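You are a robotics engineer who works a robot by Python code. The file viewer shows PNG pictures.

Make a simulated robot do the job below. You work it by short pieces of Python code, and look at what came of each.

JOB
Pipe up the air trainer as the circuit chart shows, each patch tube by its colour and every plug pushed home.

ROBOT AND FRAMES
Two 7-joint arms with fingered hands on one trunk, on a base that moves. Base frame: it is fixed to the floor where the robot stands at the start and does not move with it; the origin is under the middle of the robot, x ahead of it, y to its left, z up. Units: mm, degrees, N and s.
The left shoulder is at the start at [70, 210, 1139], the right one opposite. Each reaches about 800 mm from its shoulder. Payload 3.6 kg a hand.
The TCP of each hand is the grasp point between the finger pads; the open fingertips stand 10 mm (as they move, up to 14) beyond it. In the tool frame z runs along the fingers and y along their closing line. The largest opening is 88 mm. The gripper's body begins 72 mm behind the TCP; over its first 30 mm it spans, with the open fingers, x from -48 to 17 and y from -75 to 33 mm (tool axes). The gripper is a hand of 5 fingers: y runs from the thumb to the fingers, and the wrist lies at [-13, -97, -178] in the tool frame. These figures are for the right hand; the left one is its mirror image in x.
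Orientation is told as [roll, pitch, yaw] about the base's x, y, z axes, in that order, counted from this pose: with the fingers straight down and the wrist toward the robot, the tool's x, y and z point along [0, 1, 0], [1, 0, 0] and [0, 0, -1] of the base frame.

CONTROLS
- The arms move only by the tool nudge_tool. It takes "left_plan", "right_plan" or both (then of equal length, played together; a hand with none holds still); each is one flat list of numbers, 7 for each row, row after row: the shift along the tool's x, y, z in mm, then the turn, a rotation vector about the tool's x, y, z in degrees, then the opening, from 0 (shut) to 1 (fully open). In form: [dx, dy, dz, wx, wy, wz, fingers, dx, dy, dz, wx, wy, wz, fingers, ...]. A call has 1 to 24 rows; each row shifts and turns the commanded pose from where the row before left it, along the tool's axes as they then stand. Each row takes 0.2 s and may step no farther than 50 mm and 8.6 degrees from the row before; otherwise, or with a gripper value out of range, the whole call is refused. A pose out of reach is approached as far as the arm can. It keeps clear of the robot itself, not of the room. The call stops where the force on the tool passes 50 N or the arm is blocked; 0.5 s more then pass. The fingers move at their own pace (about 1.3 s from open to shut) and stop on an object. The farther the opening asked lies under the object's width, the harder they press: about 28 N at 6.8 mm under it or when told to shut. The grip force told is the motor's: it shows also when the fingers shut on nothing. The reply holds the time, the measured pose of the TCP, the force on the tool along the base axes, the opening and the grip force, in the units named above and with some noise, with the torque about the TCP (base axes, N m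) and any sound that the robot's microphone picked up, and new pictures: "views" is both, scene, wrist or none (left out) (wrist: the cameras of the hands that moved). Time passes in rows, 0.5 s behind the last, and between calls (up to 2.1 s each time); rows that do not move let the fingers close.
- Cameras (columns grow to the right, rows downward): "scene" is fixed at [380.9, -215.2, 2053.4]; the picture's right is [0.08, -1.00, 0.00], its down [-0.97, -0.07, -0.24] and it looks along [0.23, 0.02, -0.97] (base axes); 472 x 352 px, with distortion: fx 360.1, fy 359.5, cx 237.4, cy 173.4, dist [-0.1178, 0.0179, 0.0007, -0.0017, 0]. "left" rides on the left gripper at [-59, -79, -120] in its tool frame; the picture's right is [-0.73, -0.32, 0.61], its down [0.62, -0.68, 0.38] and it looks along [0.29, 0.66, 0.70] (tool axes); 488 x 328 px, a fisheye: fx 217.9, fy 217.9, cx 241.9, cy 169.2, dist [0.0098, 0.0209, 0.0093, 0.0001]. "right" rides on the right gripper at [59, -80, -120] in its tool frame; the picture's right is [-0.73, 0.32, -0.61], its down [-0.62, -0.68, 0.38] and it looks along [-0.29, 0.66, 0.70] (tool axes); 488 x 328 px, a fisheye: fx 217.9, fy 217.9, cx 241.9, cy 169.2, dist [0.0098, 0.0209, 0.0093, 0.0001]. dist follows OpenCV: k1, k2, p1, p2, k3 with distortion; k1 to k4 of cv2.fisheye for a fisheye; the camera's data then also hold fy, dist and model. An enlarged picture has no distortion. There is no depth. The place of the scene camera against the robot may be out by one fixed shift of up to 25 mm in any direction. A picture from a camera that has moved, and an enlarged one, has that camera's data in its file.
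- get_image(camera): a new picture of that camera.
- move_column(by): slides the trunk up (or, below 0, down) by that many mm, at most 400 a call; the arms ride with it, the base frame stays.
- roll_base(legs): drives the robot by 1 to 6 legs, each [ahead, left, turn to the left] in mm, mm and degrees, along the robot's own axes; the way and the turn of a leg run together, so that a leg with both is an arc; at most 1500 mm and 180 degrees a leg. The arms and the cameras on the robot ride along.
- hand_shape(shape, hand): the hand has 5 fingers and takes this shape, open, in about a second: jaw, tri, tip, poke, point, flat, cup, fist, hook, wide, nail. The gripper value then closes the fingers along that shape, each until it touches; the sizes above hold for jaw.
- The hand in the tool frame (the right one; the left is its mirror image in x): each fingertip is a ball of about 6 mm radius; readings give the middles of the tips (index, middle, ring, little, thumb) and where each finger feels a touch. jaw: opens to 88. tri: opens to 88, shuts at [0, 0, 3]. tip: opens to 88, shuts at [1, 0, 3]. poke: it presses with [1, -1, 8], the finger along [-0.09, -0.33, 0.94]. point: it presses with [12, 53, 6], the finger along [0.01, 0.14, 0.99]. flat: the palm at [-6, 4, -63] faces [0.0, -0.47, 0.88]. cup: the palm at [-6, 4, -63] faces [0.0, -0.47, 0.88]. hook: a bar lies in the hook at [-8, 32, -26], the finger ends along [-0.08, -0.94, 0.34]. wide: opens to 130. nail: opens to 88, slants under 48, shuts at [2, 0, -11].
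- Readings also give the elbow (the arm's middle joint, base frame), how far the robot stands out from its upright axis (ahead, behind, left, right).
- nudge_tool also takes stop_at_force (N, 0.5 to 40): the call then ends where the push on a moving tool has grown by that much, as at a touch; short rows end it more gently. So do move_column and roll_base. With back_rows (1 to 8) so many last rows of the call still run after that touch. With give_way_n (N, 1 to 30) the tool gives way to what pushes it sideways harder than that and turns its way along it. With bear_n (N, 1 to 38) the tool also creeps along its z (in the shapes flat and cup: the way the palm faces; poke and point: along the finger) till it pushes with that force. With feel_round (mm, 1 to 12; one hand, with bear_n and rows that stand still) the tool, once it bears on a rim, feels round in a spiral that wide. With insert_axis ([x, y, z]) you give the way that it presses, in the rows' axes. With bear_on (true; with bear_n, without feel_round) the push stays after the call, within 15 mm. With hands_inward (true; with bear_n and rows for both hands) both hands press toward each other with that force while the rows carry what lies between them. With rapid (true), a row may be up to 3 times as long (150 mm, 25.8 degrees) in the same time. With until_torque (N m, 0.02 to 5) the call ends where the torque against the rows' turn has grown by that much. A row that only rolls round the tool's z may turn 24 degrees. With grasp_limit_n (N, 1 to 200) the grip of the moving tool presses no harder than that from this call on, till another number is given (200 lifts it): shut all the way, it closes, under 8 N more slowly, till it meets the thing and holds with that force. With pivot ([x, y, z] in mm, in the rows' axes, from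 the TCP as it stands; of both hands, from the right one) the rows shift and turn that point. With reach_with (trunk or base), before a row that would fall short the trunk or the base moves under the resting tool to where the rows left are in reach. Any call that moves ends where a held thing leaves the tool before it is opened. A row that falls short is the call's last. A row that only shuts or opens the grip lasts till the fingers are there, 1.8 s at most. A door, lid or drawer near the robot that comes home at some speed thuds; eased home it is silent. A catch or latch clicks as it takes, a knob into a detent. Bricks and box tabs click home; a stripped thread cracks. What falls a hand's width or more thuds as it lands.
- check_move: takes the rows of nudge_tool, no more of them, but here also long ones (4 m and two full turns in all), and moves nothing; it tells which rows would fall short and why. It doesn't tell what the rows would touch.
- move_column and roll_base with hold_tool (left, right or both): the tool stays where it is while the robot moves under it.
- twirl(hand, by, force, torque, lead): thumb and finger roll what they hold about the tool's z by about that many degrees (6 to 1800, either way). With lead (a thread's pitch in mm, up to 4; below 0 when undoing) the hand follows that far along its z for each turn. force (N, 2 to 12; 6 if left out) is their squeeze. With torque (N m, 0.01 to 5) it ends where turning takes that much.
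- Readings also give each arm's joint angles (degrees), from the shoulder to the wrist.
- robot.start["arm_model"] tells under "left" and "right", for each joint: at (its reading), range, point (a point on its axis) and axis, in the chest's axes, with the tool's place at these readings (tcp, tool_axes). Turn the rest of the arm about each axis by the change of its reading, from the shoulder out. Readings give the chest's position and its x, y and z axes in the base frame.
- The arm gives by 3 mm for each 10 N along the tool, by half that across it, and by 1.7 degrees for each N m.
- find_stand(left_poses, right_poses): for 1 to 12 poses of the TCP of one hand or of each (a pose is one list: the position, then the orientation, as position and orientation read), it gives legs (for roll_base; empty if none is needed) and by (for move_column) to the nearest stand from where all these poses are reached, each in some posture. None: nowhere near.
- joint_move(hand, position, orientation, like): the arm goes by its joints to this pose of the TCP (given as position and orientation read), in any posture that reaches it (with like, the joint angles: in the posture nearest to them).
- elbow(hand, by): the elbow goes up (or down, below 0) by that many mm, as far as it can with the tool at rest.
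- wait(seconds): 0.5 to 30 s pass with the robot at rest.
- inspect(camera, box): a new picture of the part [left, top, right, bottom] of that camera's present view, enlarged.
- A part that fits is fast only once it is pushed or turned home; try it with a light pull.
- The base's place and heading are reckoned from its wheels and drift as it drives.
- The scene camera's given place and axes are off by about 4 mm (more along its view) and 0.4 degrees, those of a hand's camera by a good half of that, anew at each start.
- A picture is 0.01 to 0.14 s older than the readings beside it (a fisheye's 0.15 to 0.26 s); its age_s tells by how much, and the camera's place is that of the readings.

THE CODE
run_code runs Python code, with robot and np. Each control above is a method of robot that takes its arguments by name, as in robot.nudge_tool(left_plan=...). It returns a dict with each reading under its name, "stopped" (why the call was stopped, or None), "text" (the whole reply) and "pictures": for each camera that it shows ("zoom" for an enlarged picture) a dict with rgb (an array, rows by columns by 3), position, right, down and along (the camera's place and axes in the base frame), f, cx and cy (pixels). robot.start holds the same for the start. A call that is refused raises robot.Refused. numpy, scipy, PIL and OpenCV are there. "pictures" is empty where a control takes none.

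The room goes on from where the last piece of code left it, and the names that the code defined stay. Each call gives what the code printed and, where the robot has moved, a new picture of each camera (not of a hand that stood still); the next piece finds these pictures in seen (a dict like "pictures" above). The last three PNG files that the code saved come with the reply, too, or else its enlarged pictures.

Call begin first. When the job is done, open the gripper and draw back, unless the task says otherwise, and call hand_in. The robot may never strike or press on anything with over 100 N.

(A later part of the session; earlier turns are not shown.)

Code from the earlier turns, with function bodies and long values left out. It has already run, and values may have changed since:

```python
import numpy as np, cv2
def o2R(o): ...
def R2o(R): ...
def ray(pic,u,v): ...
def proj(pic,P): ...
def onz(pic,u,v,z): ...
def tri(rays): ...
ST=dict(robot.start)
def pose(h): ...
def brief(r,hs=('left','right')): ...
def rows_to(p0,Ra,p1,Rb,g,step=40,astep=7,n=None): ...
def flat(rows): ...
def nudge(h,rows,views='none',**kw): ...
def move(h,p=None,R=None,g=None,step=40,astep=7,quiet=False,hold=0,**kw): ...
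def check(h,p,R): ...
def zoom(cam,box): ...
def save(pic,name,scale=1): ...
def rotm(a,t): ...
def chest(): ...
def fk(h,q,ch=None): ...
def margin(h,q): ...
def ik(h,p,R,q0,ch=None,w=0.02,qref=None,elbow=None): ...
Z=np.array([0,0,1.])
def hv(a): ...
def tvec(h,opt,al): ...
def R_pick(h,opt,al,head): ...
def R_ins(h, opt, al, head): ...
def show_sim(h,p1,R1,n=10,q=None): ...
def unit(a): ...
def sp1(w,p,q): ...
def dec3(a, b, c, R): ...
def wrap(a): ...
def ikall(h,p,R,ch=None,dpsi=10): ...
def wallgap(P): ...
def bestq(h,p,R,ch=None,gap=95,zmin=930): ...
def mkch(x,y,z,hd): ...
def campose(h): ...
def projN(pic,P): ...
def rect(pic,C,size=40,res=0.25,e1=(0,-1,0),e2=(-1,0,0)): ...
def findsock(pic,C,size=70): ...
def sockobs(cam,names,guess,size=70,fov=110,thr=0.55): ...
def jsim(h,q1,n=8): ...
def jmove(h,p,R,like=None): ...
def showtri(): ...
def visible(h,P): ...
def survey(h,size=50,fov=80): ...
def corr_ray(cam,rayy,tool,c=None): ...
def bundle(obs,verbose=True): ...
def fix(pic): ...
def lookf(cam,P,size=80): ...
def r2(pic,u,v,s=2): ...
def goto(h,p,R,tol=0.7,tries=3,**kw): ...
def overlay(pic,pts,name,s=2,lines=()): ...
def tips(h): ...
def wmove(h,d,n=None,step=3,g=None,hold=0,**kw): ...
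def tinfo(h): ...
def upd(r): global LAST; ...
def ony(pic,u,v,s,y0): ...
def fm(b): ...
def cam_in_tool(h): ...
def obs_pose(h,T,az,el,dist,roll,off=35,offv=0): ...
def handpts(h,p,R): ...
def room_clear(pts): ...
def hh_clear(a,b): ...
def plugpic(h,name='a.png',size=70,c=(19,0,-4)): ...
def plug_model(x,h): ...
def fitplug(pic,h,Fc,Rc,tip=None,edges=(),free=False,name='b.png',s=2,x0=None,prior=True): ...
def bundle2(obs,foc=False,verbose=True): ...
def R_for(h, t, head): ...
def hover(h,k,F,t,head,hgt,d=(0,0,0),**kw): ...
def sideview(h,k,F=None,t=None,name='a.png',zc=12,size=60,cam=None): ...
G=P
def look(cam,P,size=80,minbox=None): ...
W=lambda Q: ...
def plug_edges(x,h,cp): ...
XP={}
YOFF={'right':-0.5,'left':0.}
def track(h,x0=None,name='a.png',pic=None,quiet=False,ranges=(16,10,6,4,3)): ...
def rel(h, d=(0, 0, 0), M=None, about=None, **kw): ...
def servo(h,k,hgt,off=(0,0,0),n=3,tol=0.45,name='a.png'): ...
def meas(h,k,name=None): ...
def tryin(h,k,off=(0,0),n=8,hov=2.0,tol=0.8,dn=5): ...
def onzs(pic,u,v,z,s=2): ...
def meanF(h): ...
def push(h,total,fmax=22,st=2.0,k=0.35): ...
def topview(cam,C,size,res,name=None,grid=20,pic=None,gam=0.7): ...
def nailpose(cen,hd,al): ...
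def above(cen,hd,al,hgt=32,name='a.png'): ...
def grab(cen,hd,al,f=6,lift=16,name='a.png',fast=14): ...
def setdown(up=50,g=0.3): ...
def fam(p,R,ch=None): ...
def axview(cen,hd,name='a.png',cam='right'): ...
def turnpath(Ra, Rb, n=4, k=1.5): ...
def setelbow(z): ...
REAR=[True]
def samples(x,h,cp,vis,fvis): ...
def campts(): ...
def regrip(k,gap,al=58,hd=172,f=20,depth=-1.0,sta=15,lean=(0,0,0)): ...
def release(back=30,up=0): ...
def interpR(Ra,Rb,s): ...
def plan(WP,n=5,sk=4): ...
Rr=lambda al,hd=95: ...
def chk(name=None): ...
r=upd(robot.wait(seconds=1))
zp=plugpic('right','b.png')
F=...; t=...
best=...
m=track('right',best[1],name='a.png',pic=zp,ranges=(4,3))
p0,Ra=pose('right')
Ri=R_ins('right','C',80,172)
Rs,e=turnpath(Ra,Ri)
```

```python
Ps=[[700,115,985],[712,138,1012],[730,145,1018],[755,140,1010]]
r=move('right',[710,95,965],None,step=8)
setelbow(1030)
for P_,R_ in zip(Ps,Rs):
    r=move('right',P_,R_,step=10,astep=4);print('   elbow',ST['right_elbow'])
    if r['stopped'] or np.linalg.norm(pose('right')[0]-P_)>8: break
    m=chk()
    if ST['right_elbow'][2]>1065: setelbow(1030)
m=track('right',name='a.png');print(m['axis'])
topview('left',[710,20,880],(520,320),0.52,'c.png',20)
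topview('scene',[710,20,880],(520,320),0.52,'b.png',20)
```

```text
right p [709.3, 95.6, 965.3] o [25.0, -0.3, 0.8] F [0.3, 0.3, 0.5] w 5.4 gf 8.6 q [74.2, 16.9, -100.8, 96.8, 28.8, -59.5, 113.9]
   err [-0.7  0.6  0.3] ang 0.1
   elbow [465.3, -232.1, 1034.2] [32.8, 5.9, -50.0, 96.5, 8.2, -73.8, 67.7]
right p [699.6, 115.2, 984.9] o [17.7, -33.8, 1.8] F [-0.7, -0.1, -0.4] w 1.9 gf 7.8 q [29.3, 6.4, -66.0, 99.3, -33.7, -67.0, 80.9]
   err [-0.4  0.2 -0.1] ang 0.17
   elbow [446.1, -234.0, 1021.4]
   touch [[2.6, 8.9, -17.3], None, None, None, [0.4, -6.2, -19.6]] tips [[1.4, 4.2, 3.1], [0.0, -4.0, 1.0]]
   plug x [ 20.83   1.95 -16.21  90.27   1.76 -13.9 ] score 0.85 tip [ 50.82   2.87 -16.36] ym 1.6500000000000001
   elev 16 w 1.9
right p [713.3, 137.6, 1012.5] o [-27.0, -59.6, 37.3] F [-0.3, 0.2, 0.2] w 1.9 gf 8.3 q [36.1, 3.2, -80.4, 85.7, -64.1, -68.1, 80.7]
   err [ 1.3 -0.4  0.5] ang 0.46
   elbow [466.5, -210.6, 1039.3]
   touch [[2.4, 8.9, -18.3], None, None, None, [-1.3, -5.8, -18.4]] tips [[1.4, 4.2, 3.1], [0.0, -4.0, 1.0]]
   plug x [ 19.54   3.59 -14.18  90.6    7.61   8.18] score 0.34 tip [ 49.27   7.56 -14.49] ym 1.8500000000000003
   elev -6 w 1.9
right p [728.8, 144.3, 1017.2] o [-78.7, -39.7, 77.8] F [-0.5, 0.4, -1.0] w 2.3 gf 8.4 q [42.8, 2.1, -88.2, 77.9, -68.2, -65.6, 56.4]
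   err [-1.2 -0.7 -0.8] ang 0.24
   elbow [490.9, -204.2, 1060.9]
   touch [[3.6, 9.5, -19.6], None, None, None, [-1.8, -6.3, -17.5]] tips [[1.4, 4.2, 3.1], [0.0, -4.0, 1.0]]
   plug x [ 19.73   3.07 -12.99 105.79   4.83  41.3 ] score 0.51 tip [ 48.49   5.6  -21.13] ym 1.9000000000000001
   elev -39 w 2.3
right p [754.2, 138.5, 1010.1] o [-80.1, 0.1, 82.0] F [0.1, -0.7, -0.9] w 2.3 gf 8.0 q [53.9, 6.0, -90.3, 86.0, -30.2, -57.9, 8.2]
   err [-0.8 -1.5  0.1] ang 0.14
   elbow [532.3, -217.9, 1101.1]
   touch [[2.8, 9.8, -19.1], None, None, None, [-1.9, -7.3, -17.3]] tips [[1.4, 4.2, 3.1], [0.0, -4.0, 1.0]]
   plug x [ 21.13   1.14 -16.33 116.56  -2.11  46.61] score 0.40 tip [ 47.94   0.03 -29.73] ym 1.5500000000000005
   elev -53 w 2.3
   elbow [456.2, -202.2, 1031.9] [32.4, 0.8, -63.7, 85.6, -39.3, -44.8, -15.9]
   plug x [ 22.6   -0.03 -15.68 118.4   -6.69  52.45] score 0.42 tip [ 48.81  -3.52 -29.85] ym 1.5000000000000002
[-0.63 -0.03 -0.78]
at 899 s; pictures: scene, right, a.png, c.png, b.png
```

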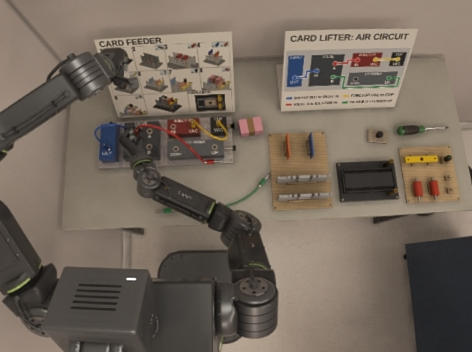

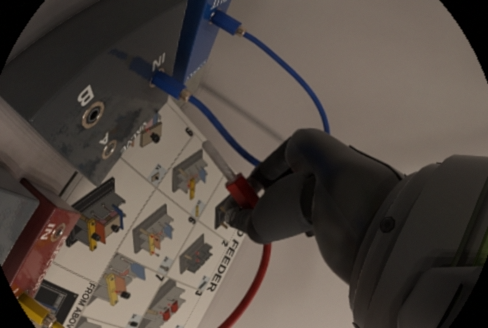

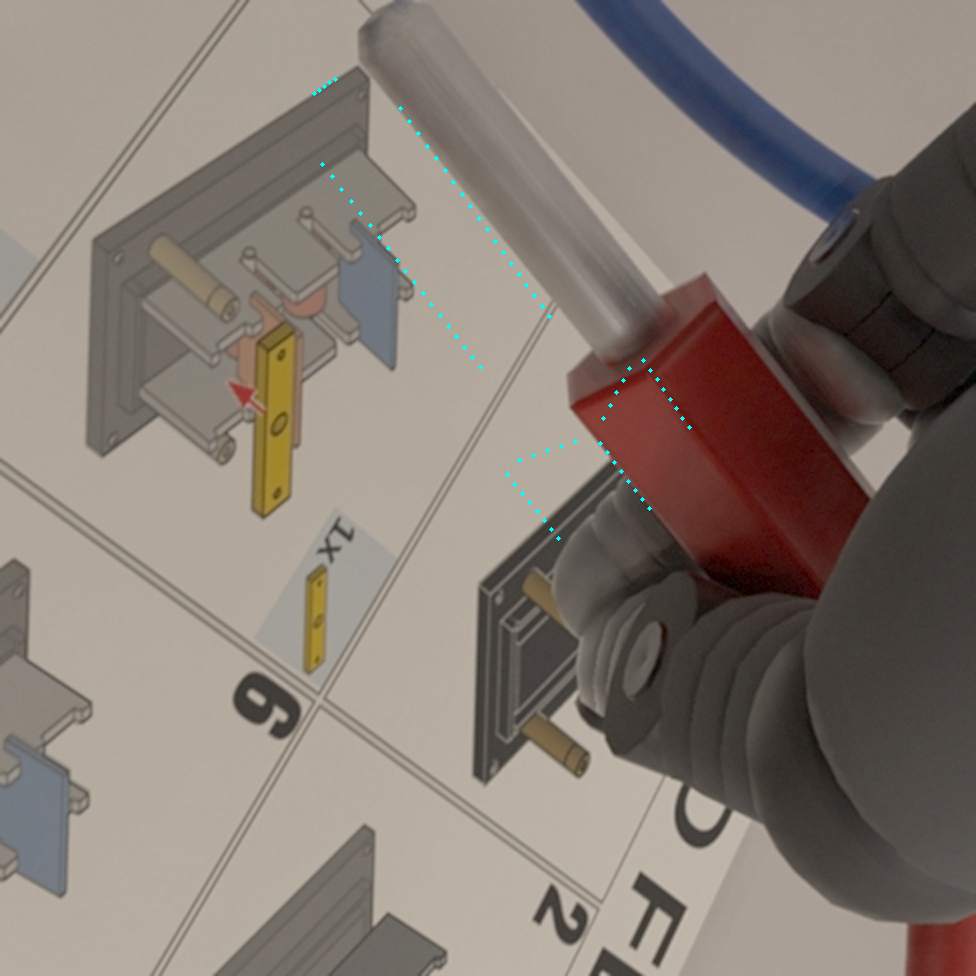

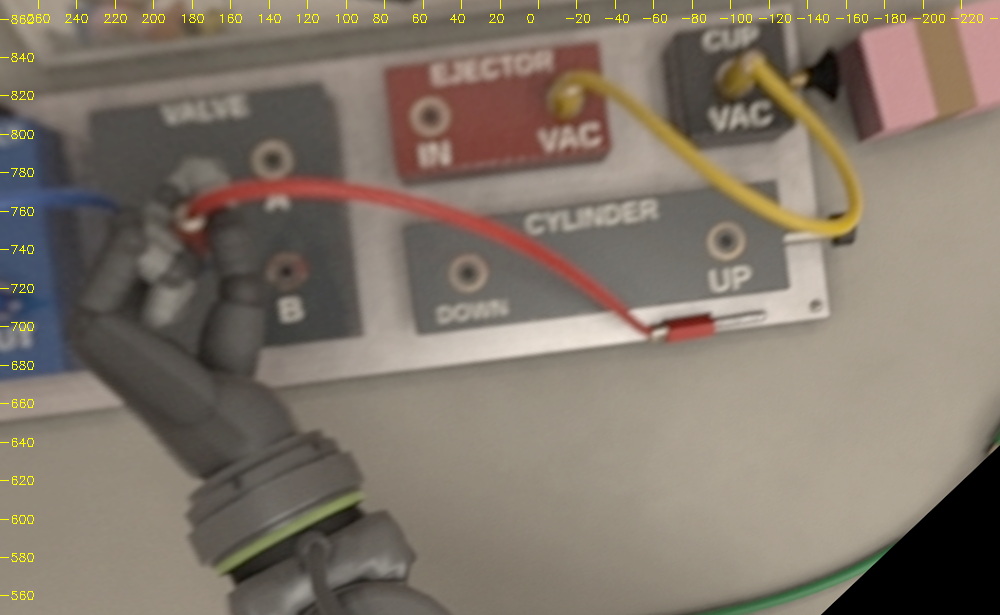

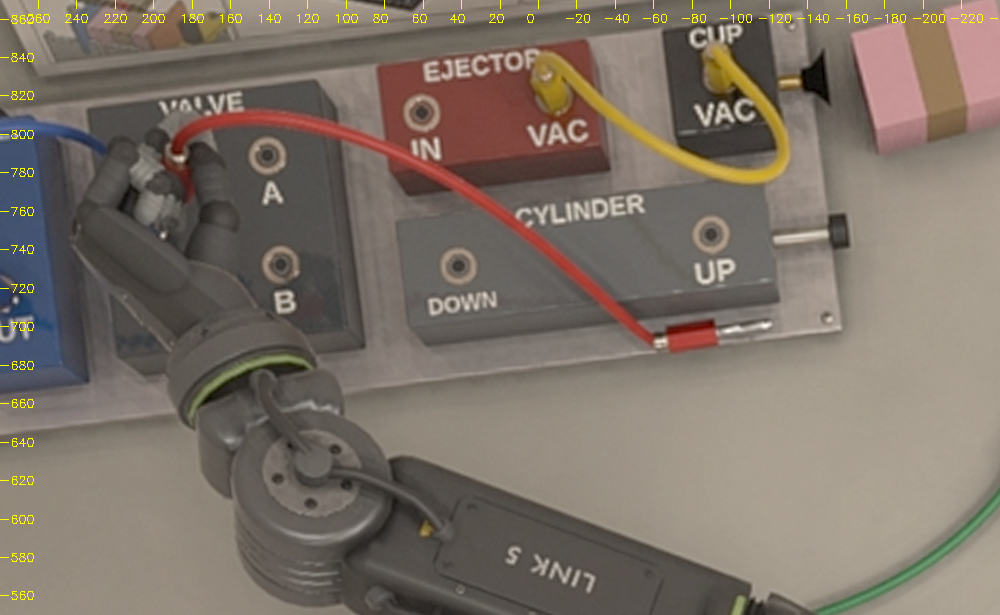

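```python
zp=plugpic('right',None)
F,t=fitplug(zp,'right',Fc={0:(706,273),1:(720,303),2:(650,372),3:(573,407),4:(568,376)},Rc={},tip=(385,14),edges=[(440,25),(662,295),(365,65),(600,352)],name='b.png',prior=False,x0=[18,4,-16,105,5])
for ro in(-35,-20,-5):
    m=track('right',np.r_[F,np.degrees(np.arctan2(t[0],t[2])),np.degrees(np.arcsin(t[1])),ro],name='a.png',pic=zp,ranges=(6,4,3))
print(m['axis'],pose('right'))
```

```text
x [ 19.39   4.67 -20.92  97.43   8.32 -20.79] sd [0.17 0.38 0.45 0.65 0.61 0.77] rms 1.0
tip [ 48.82   9.01 -24.75] t [ 0.98  0.14 -0.13]
   plug x [ 19.7    3.76 -22.24  96.4   10.6  -22.31] score 0.89 tip [ 49.     9.28 -25.53] ym 1.5000000000000002
   plug x [ 19.71   3.8  -22.24  96.37  10.52 -21.34] score 0.94 tip [ 49.03   9.27 -25.51] ym 1.5000000000000002
   plug x [ 19.71   3.46 -22.53  98.91   8.37 -20.54] score 0.91 tip [ 49.04   7.83 -27.13] ym 1.5000000000000002
[-0.29  0.19 -0.94] (array([ 754.7,  138. , 1010. ]), array([[-0.17,  0.15,  0.97],
       [ 0.03,  0.99, -0.14],
       [-0.98, -0.  , -0.18]]))
at 899 s; pictures: b.png, a.png
```

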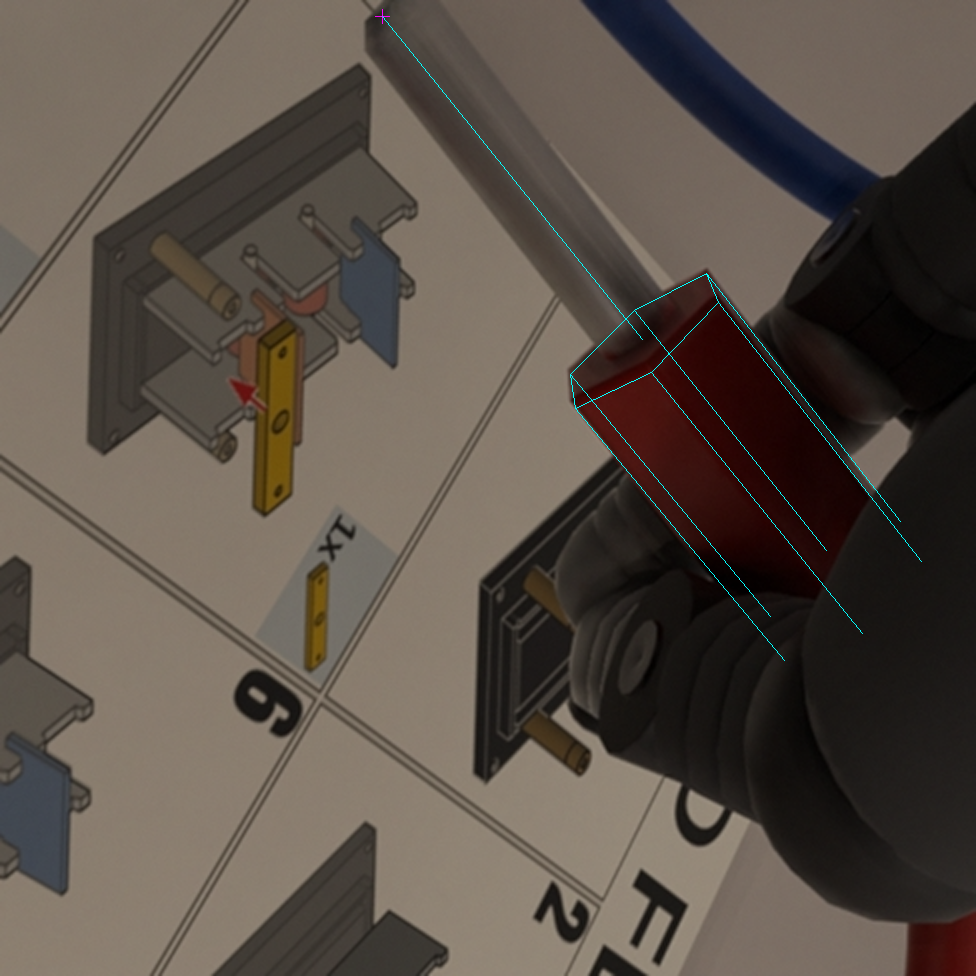

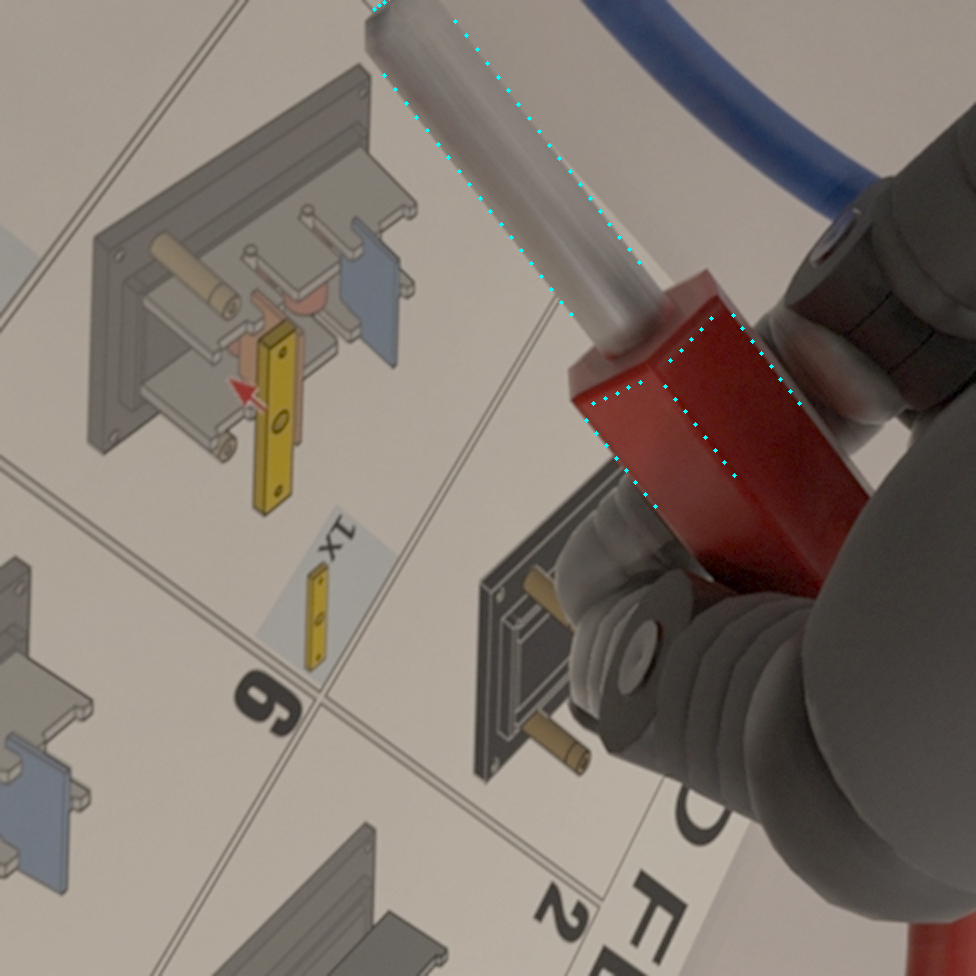

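```python
plugpic.__defaults__=('a.png',72,(22,3,-16))
YOFF['right']=1.2
m=track('right',[19.5,4.4,-21.3,97.3,8.8,-21],name=None)
def tvecab(al,be): 
    a,b=np.radians([al,be]);return np.array([np.sin(a)*np.cos(b),np.sin(b),np.cos(a)*np.cos(b)])
def hov2(k,alh,hd,hgt,m,**kw):
    R=R_for('right',tvecab(alh,XP['right'][4]),hd);p=G[k]+Z*hgt-R@(m['F']+30*m['t'])
    r=goto('right',p,R,**kw);print('   cam',campts());return r
hov2('A',86,180,40,m,step=7,astep=2.5,tries=1)
m=meas('right','A')
hov2('A',86,180,15,m,step=5,astep=2.5,tries=2)
m=meas('right','A','a.png');tinfo('right')
sideview('right','A',m['F'],m['t'],'b.png',zc=20,size=80)
topview('left',[770,130,920],(240,200),0.24,'c.png',20)
```

```text
plug x [ 19.6    4.94 -21.02  94.43  12.28 -21.15] score 0.81 tip [ 48.82  11.32 -23.28] ym 2.4000000000000004
right p [808.4, 134.2, 990.7] o [-86.0, 12.3, 91.2] F [-0.8, -0.2, -0.2] w 1.1 gf 12.9 q [42.2, 4.4, -68.7, 74.0, -31.0, -30.7, -23.3]
   err [0.13 0.05 2.52] elbow [498.8, -217.6, 1063.9] gap 681
   cam [678.31  37.9  955.91]
  tip-socket [ 2.69 -5.75 38.94] tilt 12.3 [-0.15 -0.16] x [ 20.4   3.  -19.9  94.5   3.5 -24.8] sc 0.54 F [-0.8, -0.2, -0.2]
right p [804.2, 131.9, 962.8] o [-85.9, 3.3, 90.2] F [0.1, -0.3, 0.0] w 1.1 gf 12.2 q [32.5, 0.1, -57.3, 68.2, -55.2, -20.3, -6.8]
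   err [-3.13 -1.14 -0.71] elbow [458.1, -200.5, 1033.3] gap 660
   cam [672.33  44.49 914.04]
  tip-socket [ 2.28  3.47 14.27] tilt 7.0 [-0.08  0.09] x [ 20.6   3.8 -19.4  90.8   8.4 -21.2] sc 0.63 F [0.1, -0.3, 0.0]
   touch [[4.1, 9.3, -19.5], [-5.1, 1.3, -27.6], None, None, [-0.5, -8.1, -20.6]] tips [[1.8, 3.8, 1.6], [-1.4, -2.8, 0.7]]
view dir [0.77 0.64 0.  ] right [ 0.64 -0.77  0.  ] px/mm 11.25 cam [680.02  50.05 916.5 ]
at 904 s; pictures: scene, right, a.png, b.png, c.png
```

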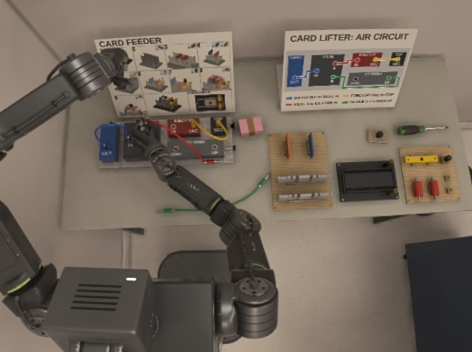

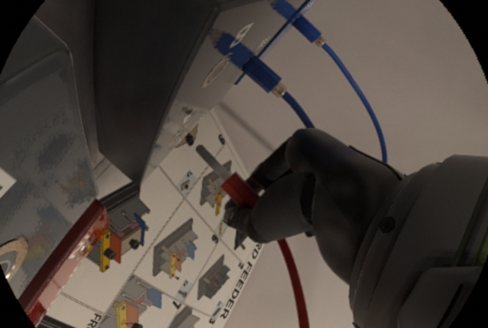

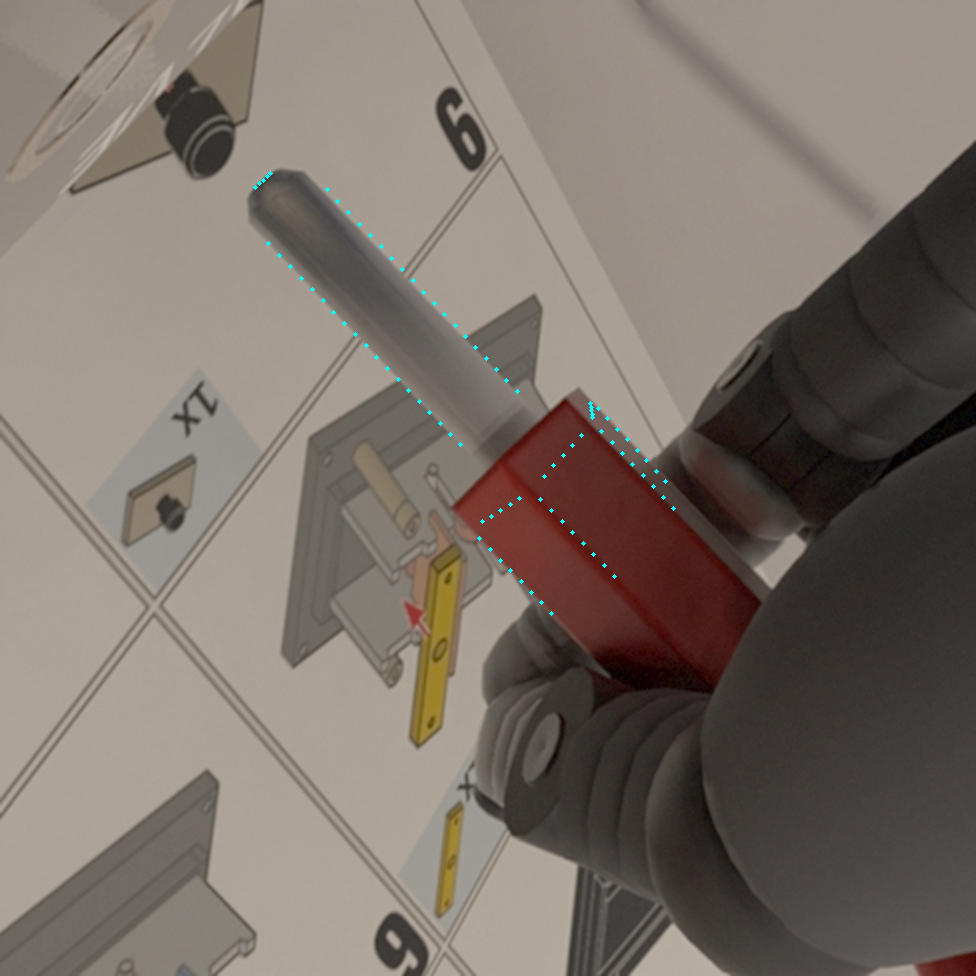

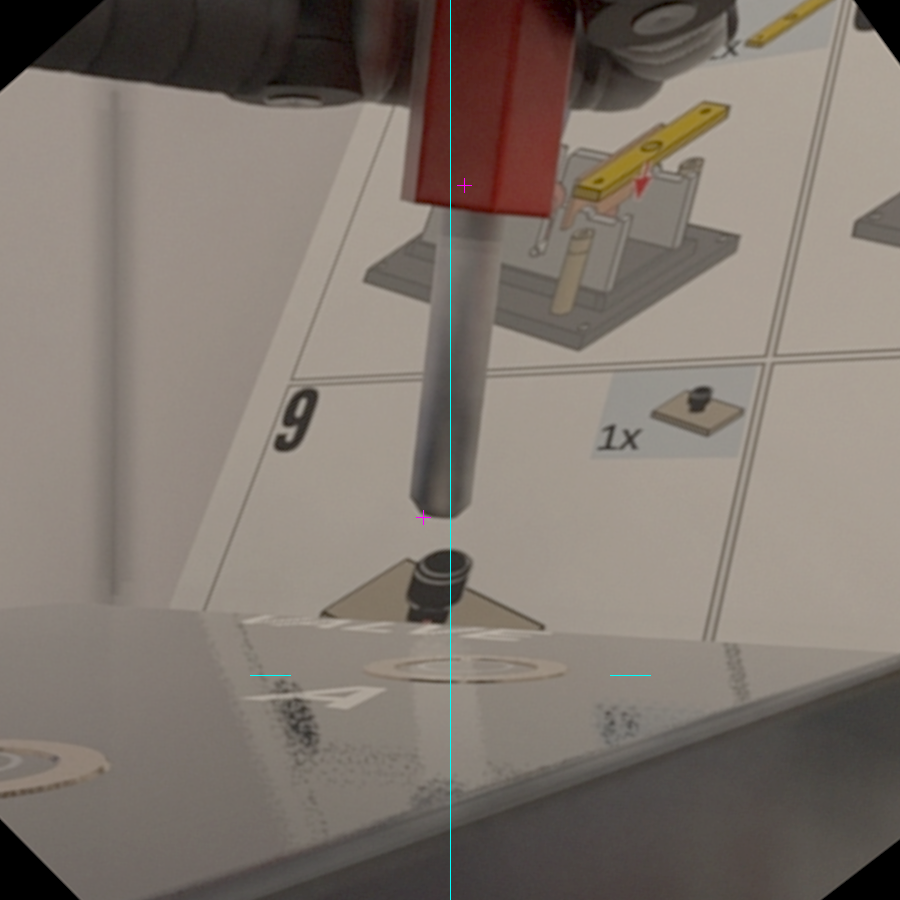

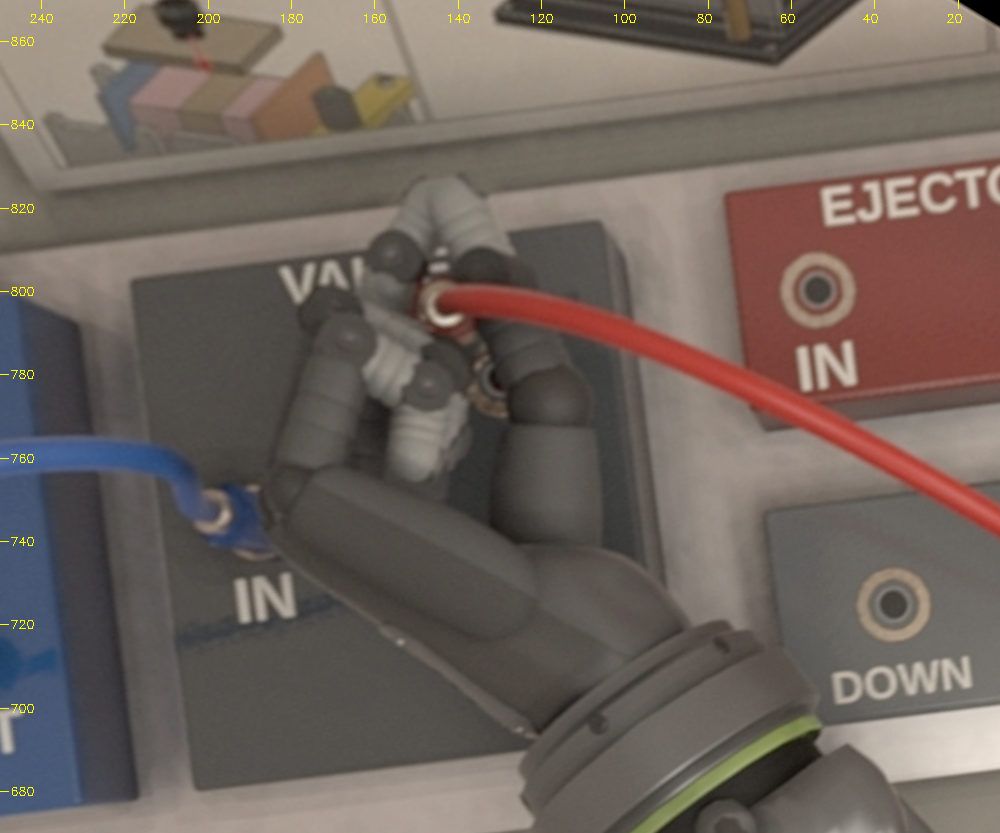

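```python
zp=plugpic('right',None)
F,t=fitplug(zp,'right',Fc={0:(578,389),1:(570,400),2:(507,460),3:(455,507)},Rc={},tip=(263,181),edges=[(305,172),(545,412),(250,222),(480,462)],name='b.png',prior=False,x0=[22,7,-16,83,15])
_track0=track
def trackm(h,x0=None,name='a.png',pic=None,quiet=False,ranges=(12,8,5,4,3)):
    pic=plugpic(h,None) if pic is None else pic
    x0=XP[h].copy() if x0 is None else np.array(x0,float);best=None
    for dx in([0]*6,[1.5,1.7,1.8,-5.5,5,0],[-1.5,-1.7,-1.8,5.5,-5,0],[1.5,0,0,0,0,0],[-1.5,0,0,0,0,0]):
        m=_track0(h,x0+dx,name=None,pic=pic,quiet=True,ranges=ranges)
        if best is None or m['score']>best[0]+0.01: best=(m['score'],XP[h].copy())
        if best[0]>0.88: break
    return _track0(h,best[1],name=name,pic=pic,quiet=quiet,ranges=(4,3))
track=trackm
m=track('right',np.r_[F,np.degrees(np.arctan2(t[0],t[2])),np.degrees(np.arcsin(t[1])),-21],name='a.png',pic=zp)
print(m['tip']-G['A'],m['axis'])
```

```text
x [ 21.1    6.49 -16.73  82.2   14.59 -20.31] sd [0.24 0.65 0.79 0.95 0.75 1.14] rms 1.06
tip [ 49.86  14.05 -12.79] t [0.96 0.25 0.13]
   plug x [ 21.62   5.62 -17.47  79.87  16.75 -22.33] score 0.89 tip [ 49.9   14.27 -12.42] ym 1.8000000000000005
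[ 9.62  9.54 13.72] [ 0.1   0.23 -0.97]
at 904 s; pictures: b.png, a.png
```

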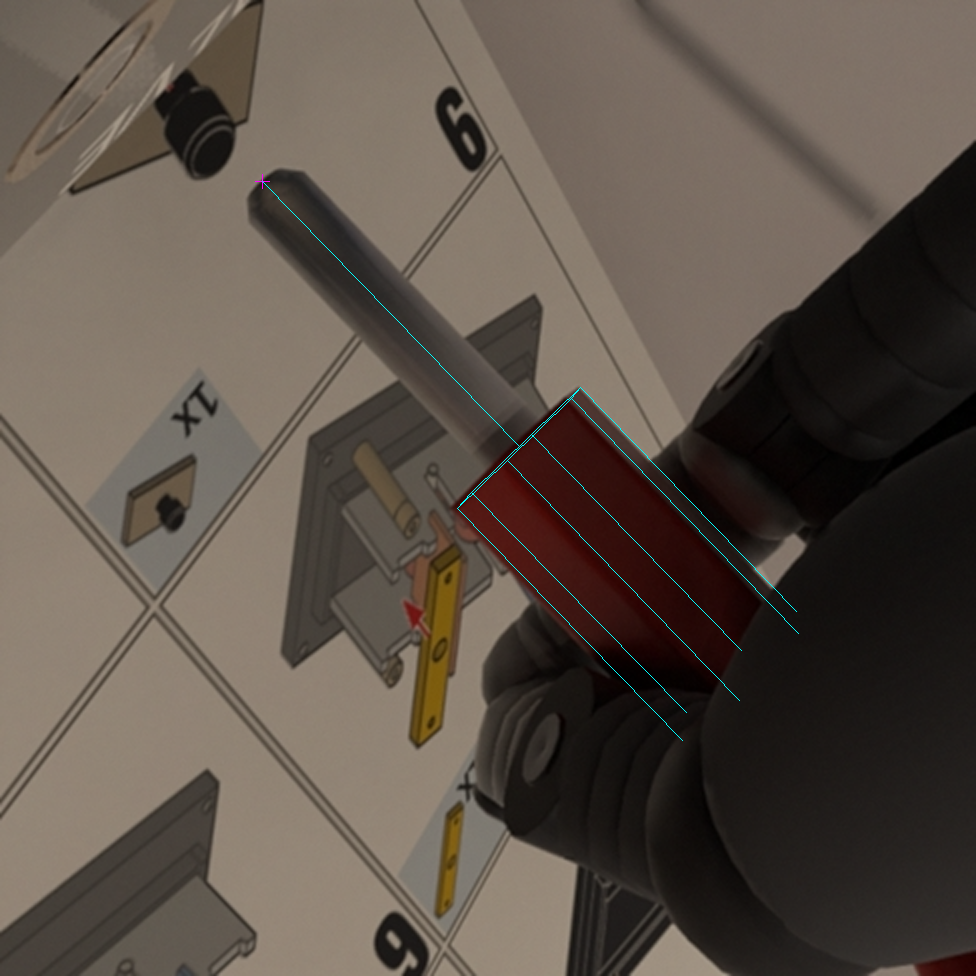

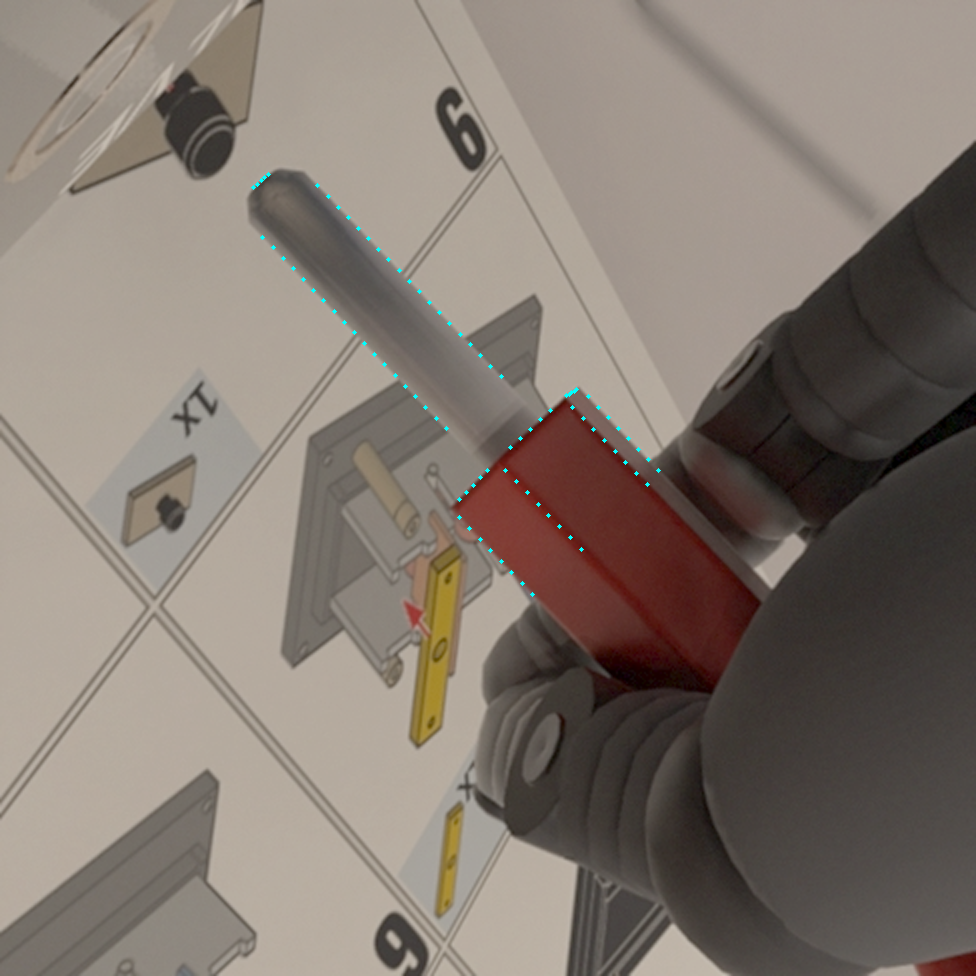

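```python
YOFF['right']=2.0
m=track('right',name=None)
hover('right','A',m['F'],m['t'],184,14,step=4,astep=2,tries=2)
m=meas('right','A')
hover('right','A',m['F'],m['t'],184,7,step=3,astep=2,tries=2)
m=meas('right','A','a.png');tinfo('right');print(campts())
sideview('right','A',m['F'],m['t'],'b.png',zc=15,size=70)
topview('left',[770,130,920],(240,200),0.24,'c.png',20)
```

```text
plug x [ 21.43   6.27 -16.64  80.95  16.05 -25.02] score 0.92 tip [ 49.9   14.56 -12.11] ym 2.6000000000000005
right p [800.8, 135.6, 963.3] o [-80.8, 16.1, 96.8] F [-1.1, 0.4, -1.2] w 0.0 gf 7.9 q [46.9, 7.0, -76.0, 73.7, -18.4, -29.5, -26.7]
   err [-0.61 -0.57 -0.03] elbow [515.4, -231.6, 1079.7] gap 697
   tip-socket [-0.72 -0.71 14.02] axis [-0. -0. -1.]
  tip-socket [-0.05  0.2  12.64] tilt 0.9 [-0.02 -0.  ] x [ 22.4   6.3 -16.9  81.6  16.1 -20.1] sc 0.90 F [-1.1, 0.4, -1.2]
right p [799.8, 136.8, 957.3] o [-81.7, 16.2, 96.4] F [0.2, -0.8, -1.2] w 0.1 gf 8.0 q [45.4, 6.2, -74.9, 72.2, -22.0, -28.4, -25.7]
   err [-1.72  0.32 -0.17] elbow [507.7, -222.5, 1071.9] gap 687
   tip-socket [-1.63  0.24  6.8 ] axis [ 0. -0. -1.]
  tip-socket [0.87 2.83 6.67] tilt 3.6 [0.04 0.05] x [ 22.    6.9 -16.5  79.   18.7 -22.3] sc 0.86 F [0.2, -0.8, -1.2]
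   touch [[5.9, 9.1, -19.2], None, None, None, [0.3, -7.7, -21.6]] tips [[1.2, 4.1, 3.4], [1.5, -4.1, 2.0]]
[675.25  29.34 938.61]
view dir [0.71 0.7  0.  ] right [ 0.7  -0.71  0.  ] px/mm 12.857142857142858 cam [680.53  34.91 938.83]
at 909 s; pictures: scene, right, a.png, b.png, c.png
```

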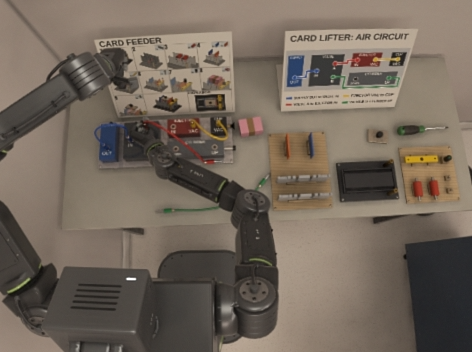

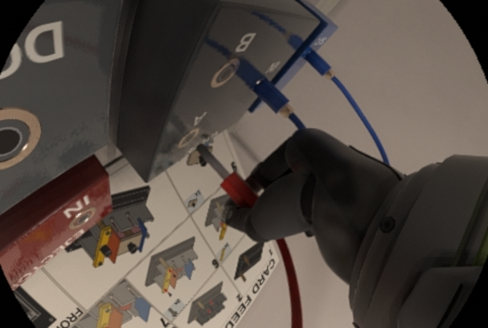

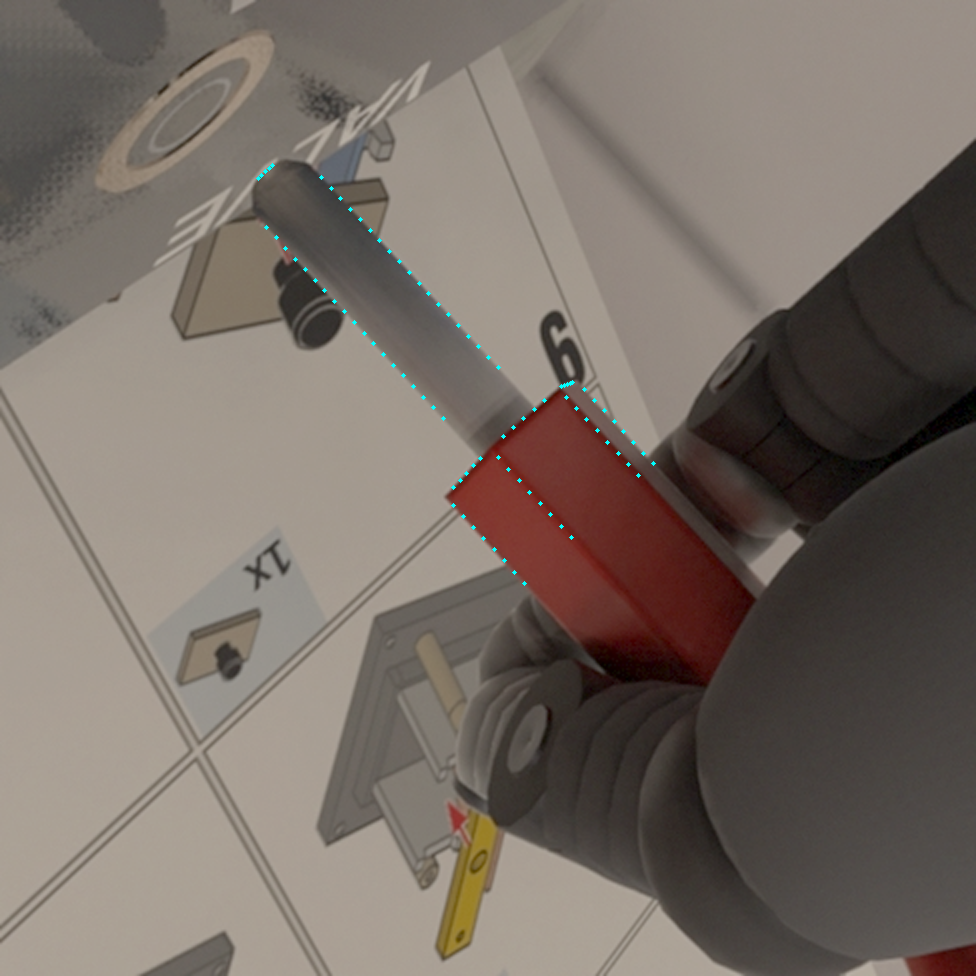

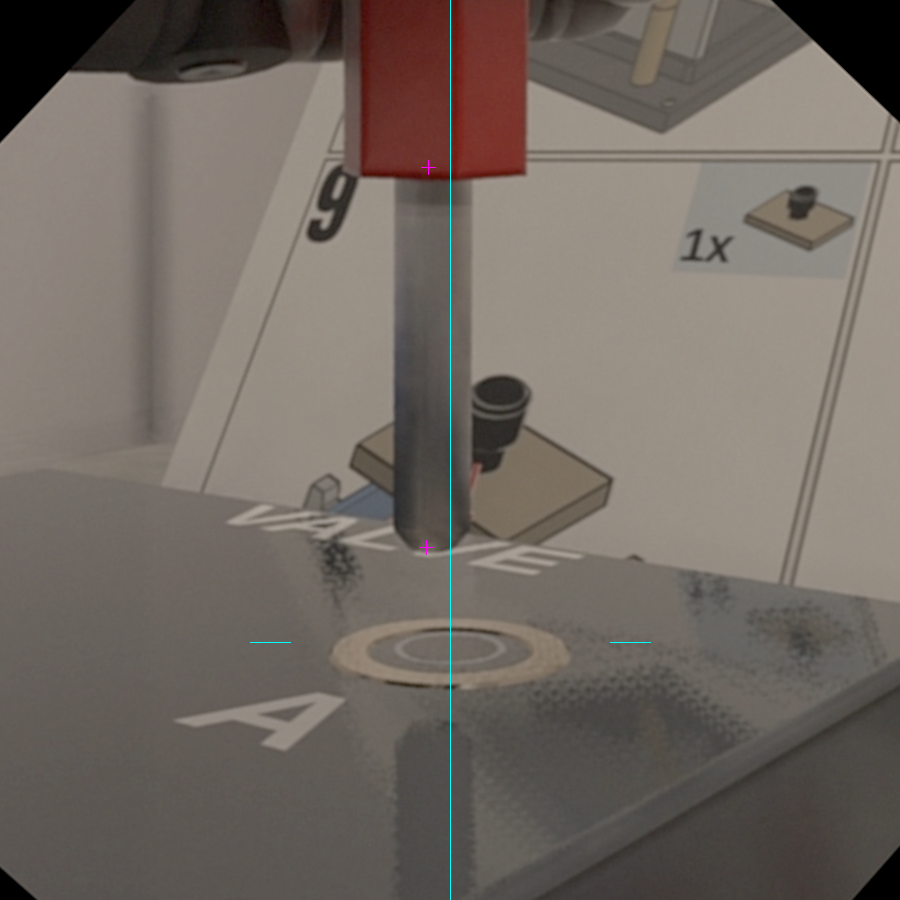

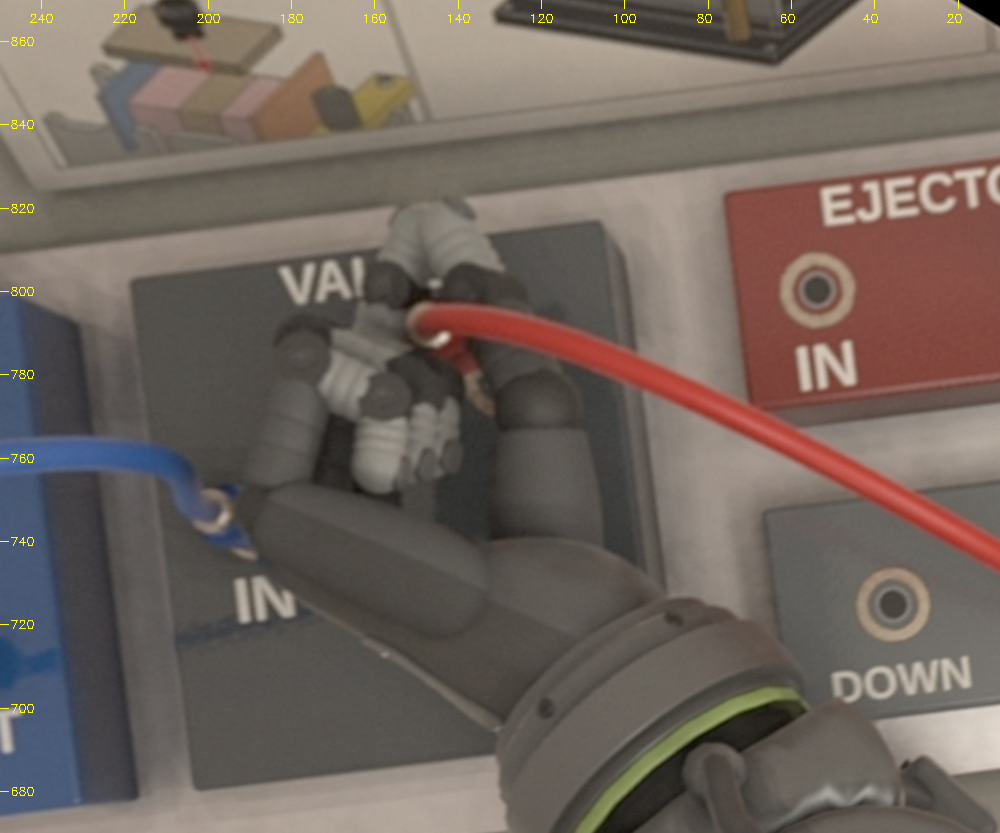

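```python
r=wmove('right',[-1.65,-3.6,-3.5],n=3,hold=1,stop_at_force=2)
m=meas('right','A',None)
sideview('right','A',m['F'],m['t'],'b.png',zc=8,size=50)
```

```text
right p [798.9, 135.2, 954.4] o [-81.7, 16.1, 96.5] F [-0.4, 0.0, 0.1] w 0.1 gf 13.1 q [44.9, 6.6, -74.7, 72.6, -22.6, -28.2, -25.5]
  tip-socket [-2.03 -3.9   3.74] tilt 1.3 [ 0.   -0.02] x [ 22.1   5.4 -17.5  81.8  14.8 -21.7] sc 0.90 F [-0.4, 0.0, 0.1]
view dir [0.7  0.71 0.  ] right [ 0.71 -0.7   0.  ] px/mm 18.0 cam [679.82  31.81 935.64]
at 910 s; pictures: scene, right, b.png
```

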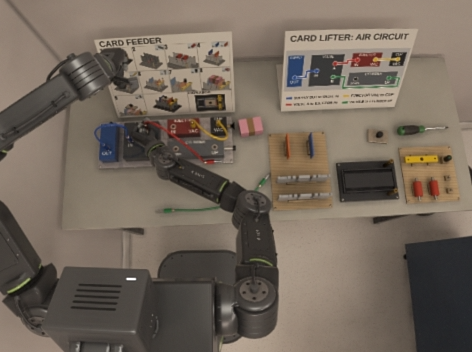

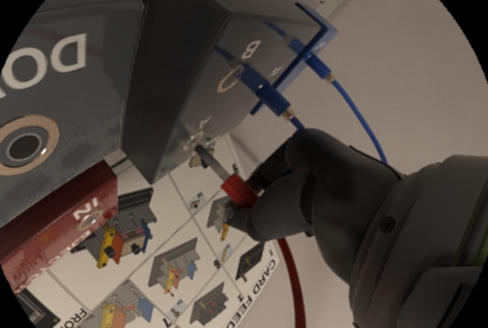

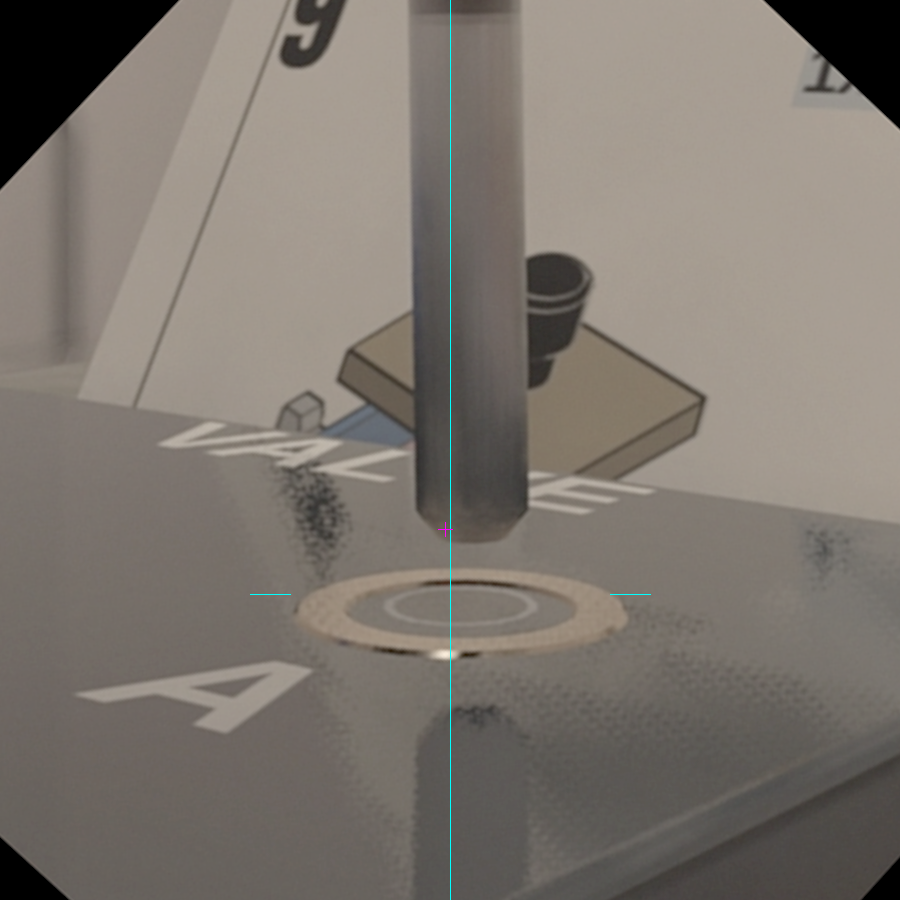

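```python
r=wmove('right',[1.1,1.9,-1.5],n=2,hold=1,stop_at_force=2)
r=wmove('right',[0,0,-8],step=1.0,stop_at_force=2.2);tinfo('right')
m=meas('right','A','a.png')
sideview('right','A',m['F'],m['t'],'b.png',zc=12,size=60)
```

```text
right p [800.8, 135.5, 952.9] o [-81.7, 16.1, 96.4] F [0.5, -0.3, -1.0] w 0.1 gf 12.5 q [44.8, 6.2, -74.5, 71.6, -23.1, -27.6, -25.3]
right p [800.7, 133.5, 948.3] o [-81.7, 16.1, 96.5] F [0.2, -1.1, -0.5] w 0.1 gf 14.5 q [44.3, 6.0, -74.3, 71.2, -23.7, -27.2, -25.1]
STOPPED stopped in row 5 (right hand): the force on the tool changed by as much as was asked; the commanded pose now lies on the row's line, as far along as the tool got
   touch [[5.1, 7.3, -19.5], [-5.9, 2.1, -27.9], None, None, [-0.3, -8.3, -20.8]] tips [[1.9, 3.0, 3.8], [-1.0, -3.3, 1.6]]
  tip-socket [-0.59 -3.18 -0.71] tilt 2.1 [ 0.   -0.04] x [ 21.8   4.6 -18.1  81.9  14.1 -22. ] sc 1.01 F [0.2, -1.1, -0.5]
view dir [0.7  0.71 0.  ] right [ 0.71 -0.7   0.  ] px/mm 15.0 cam [681.53  33.71 930.43]
at 912 s; pictures: scene, right, a.png, b.png
```

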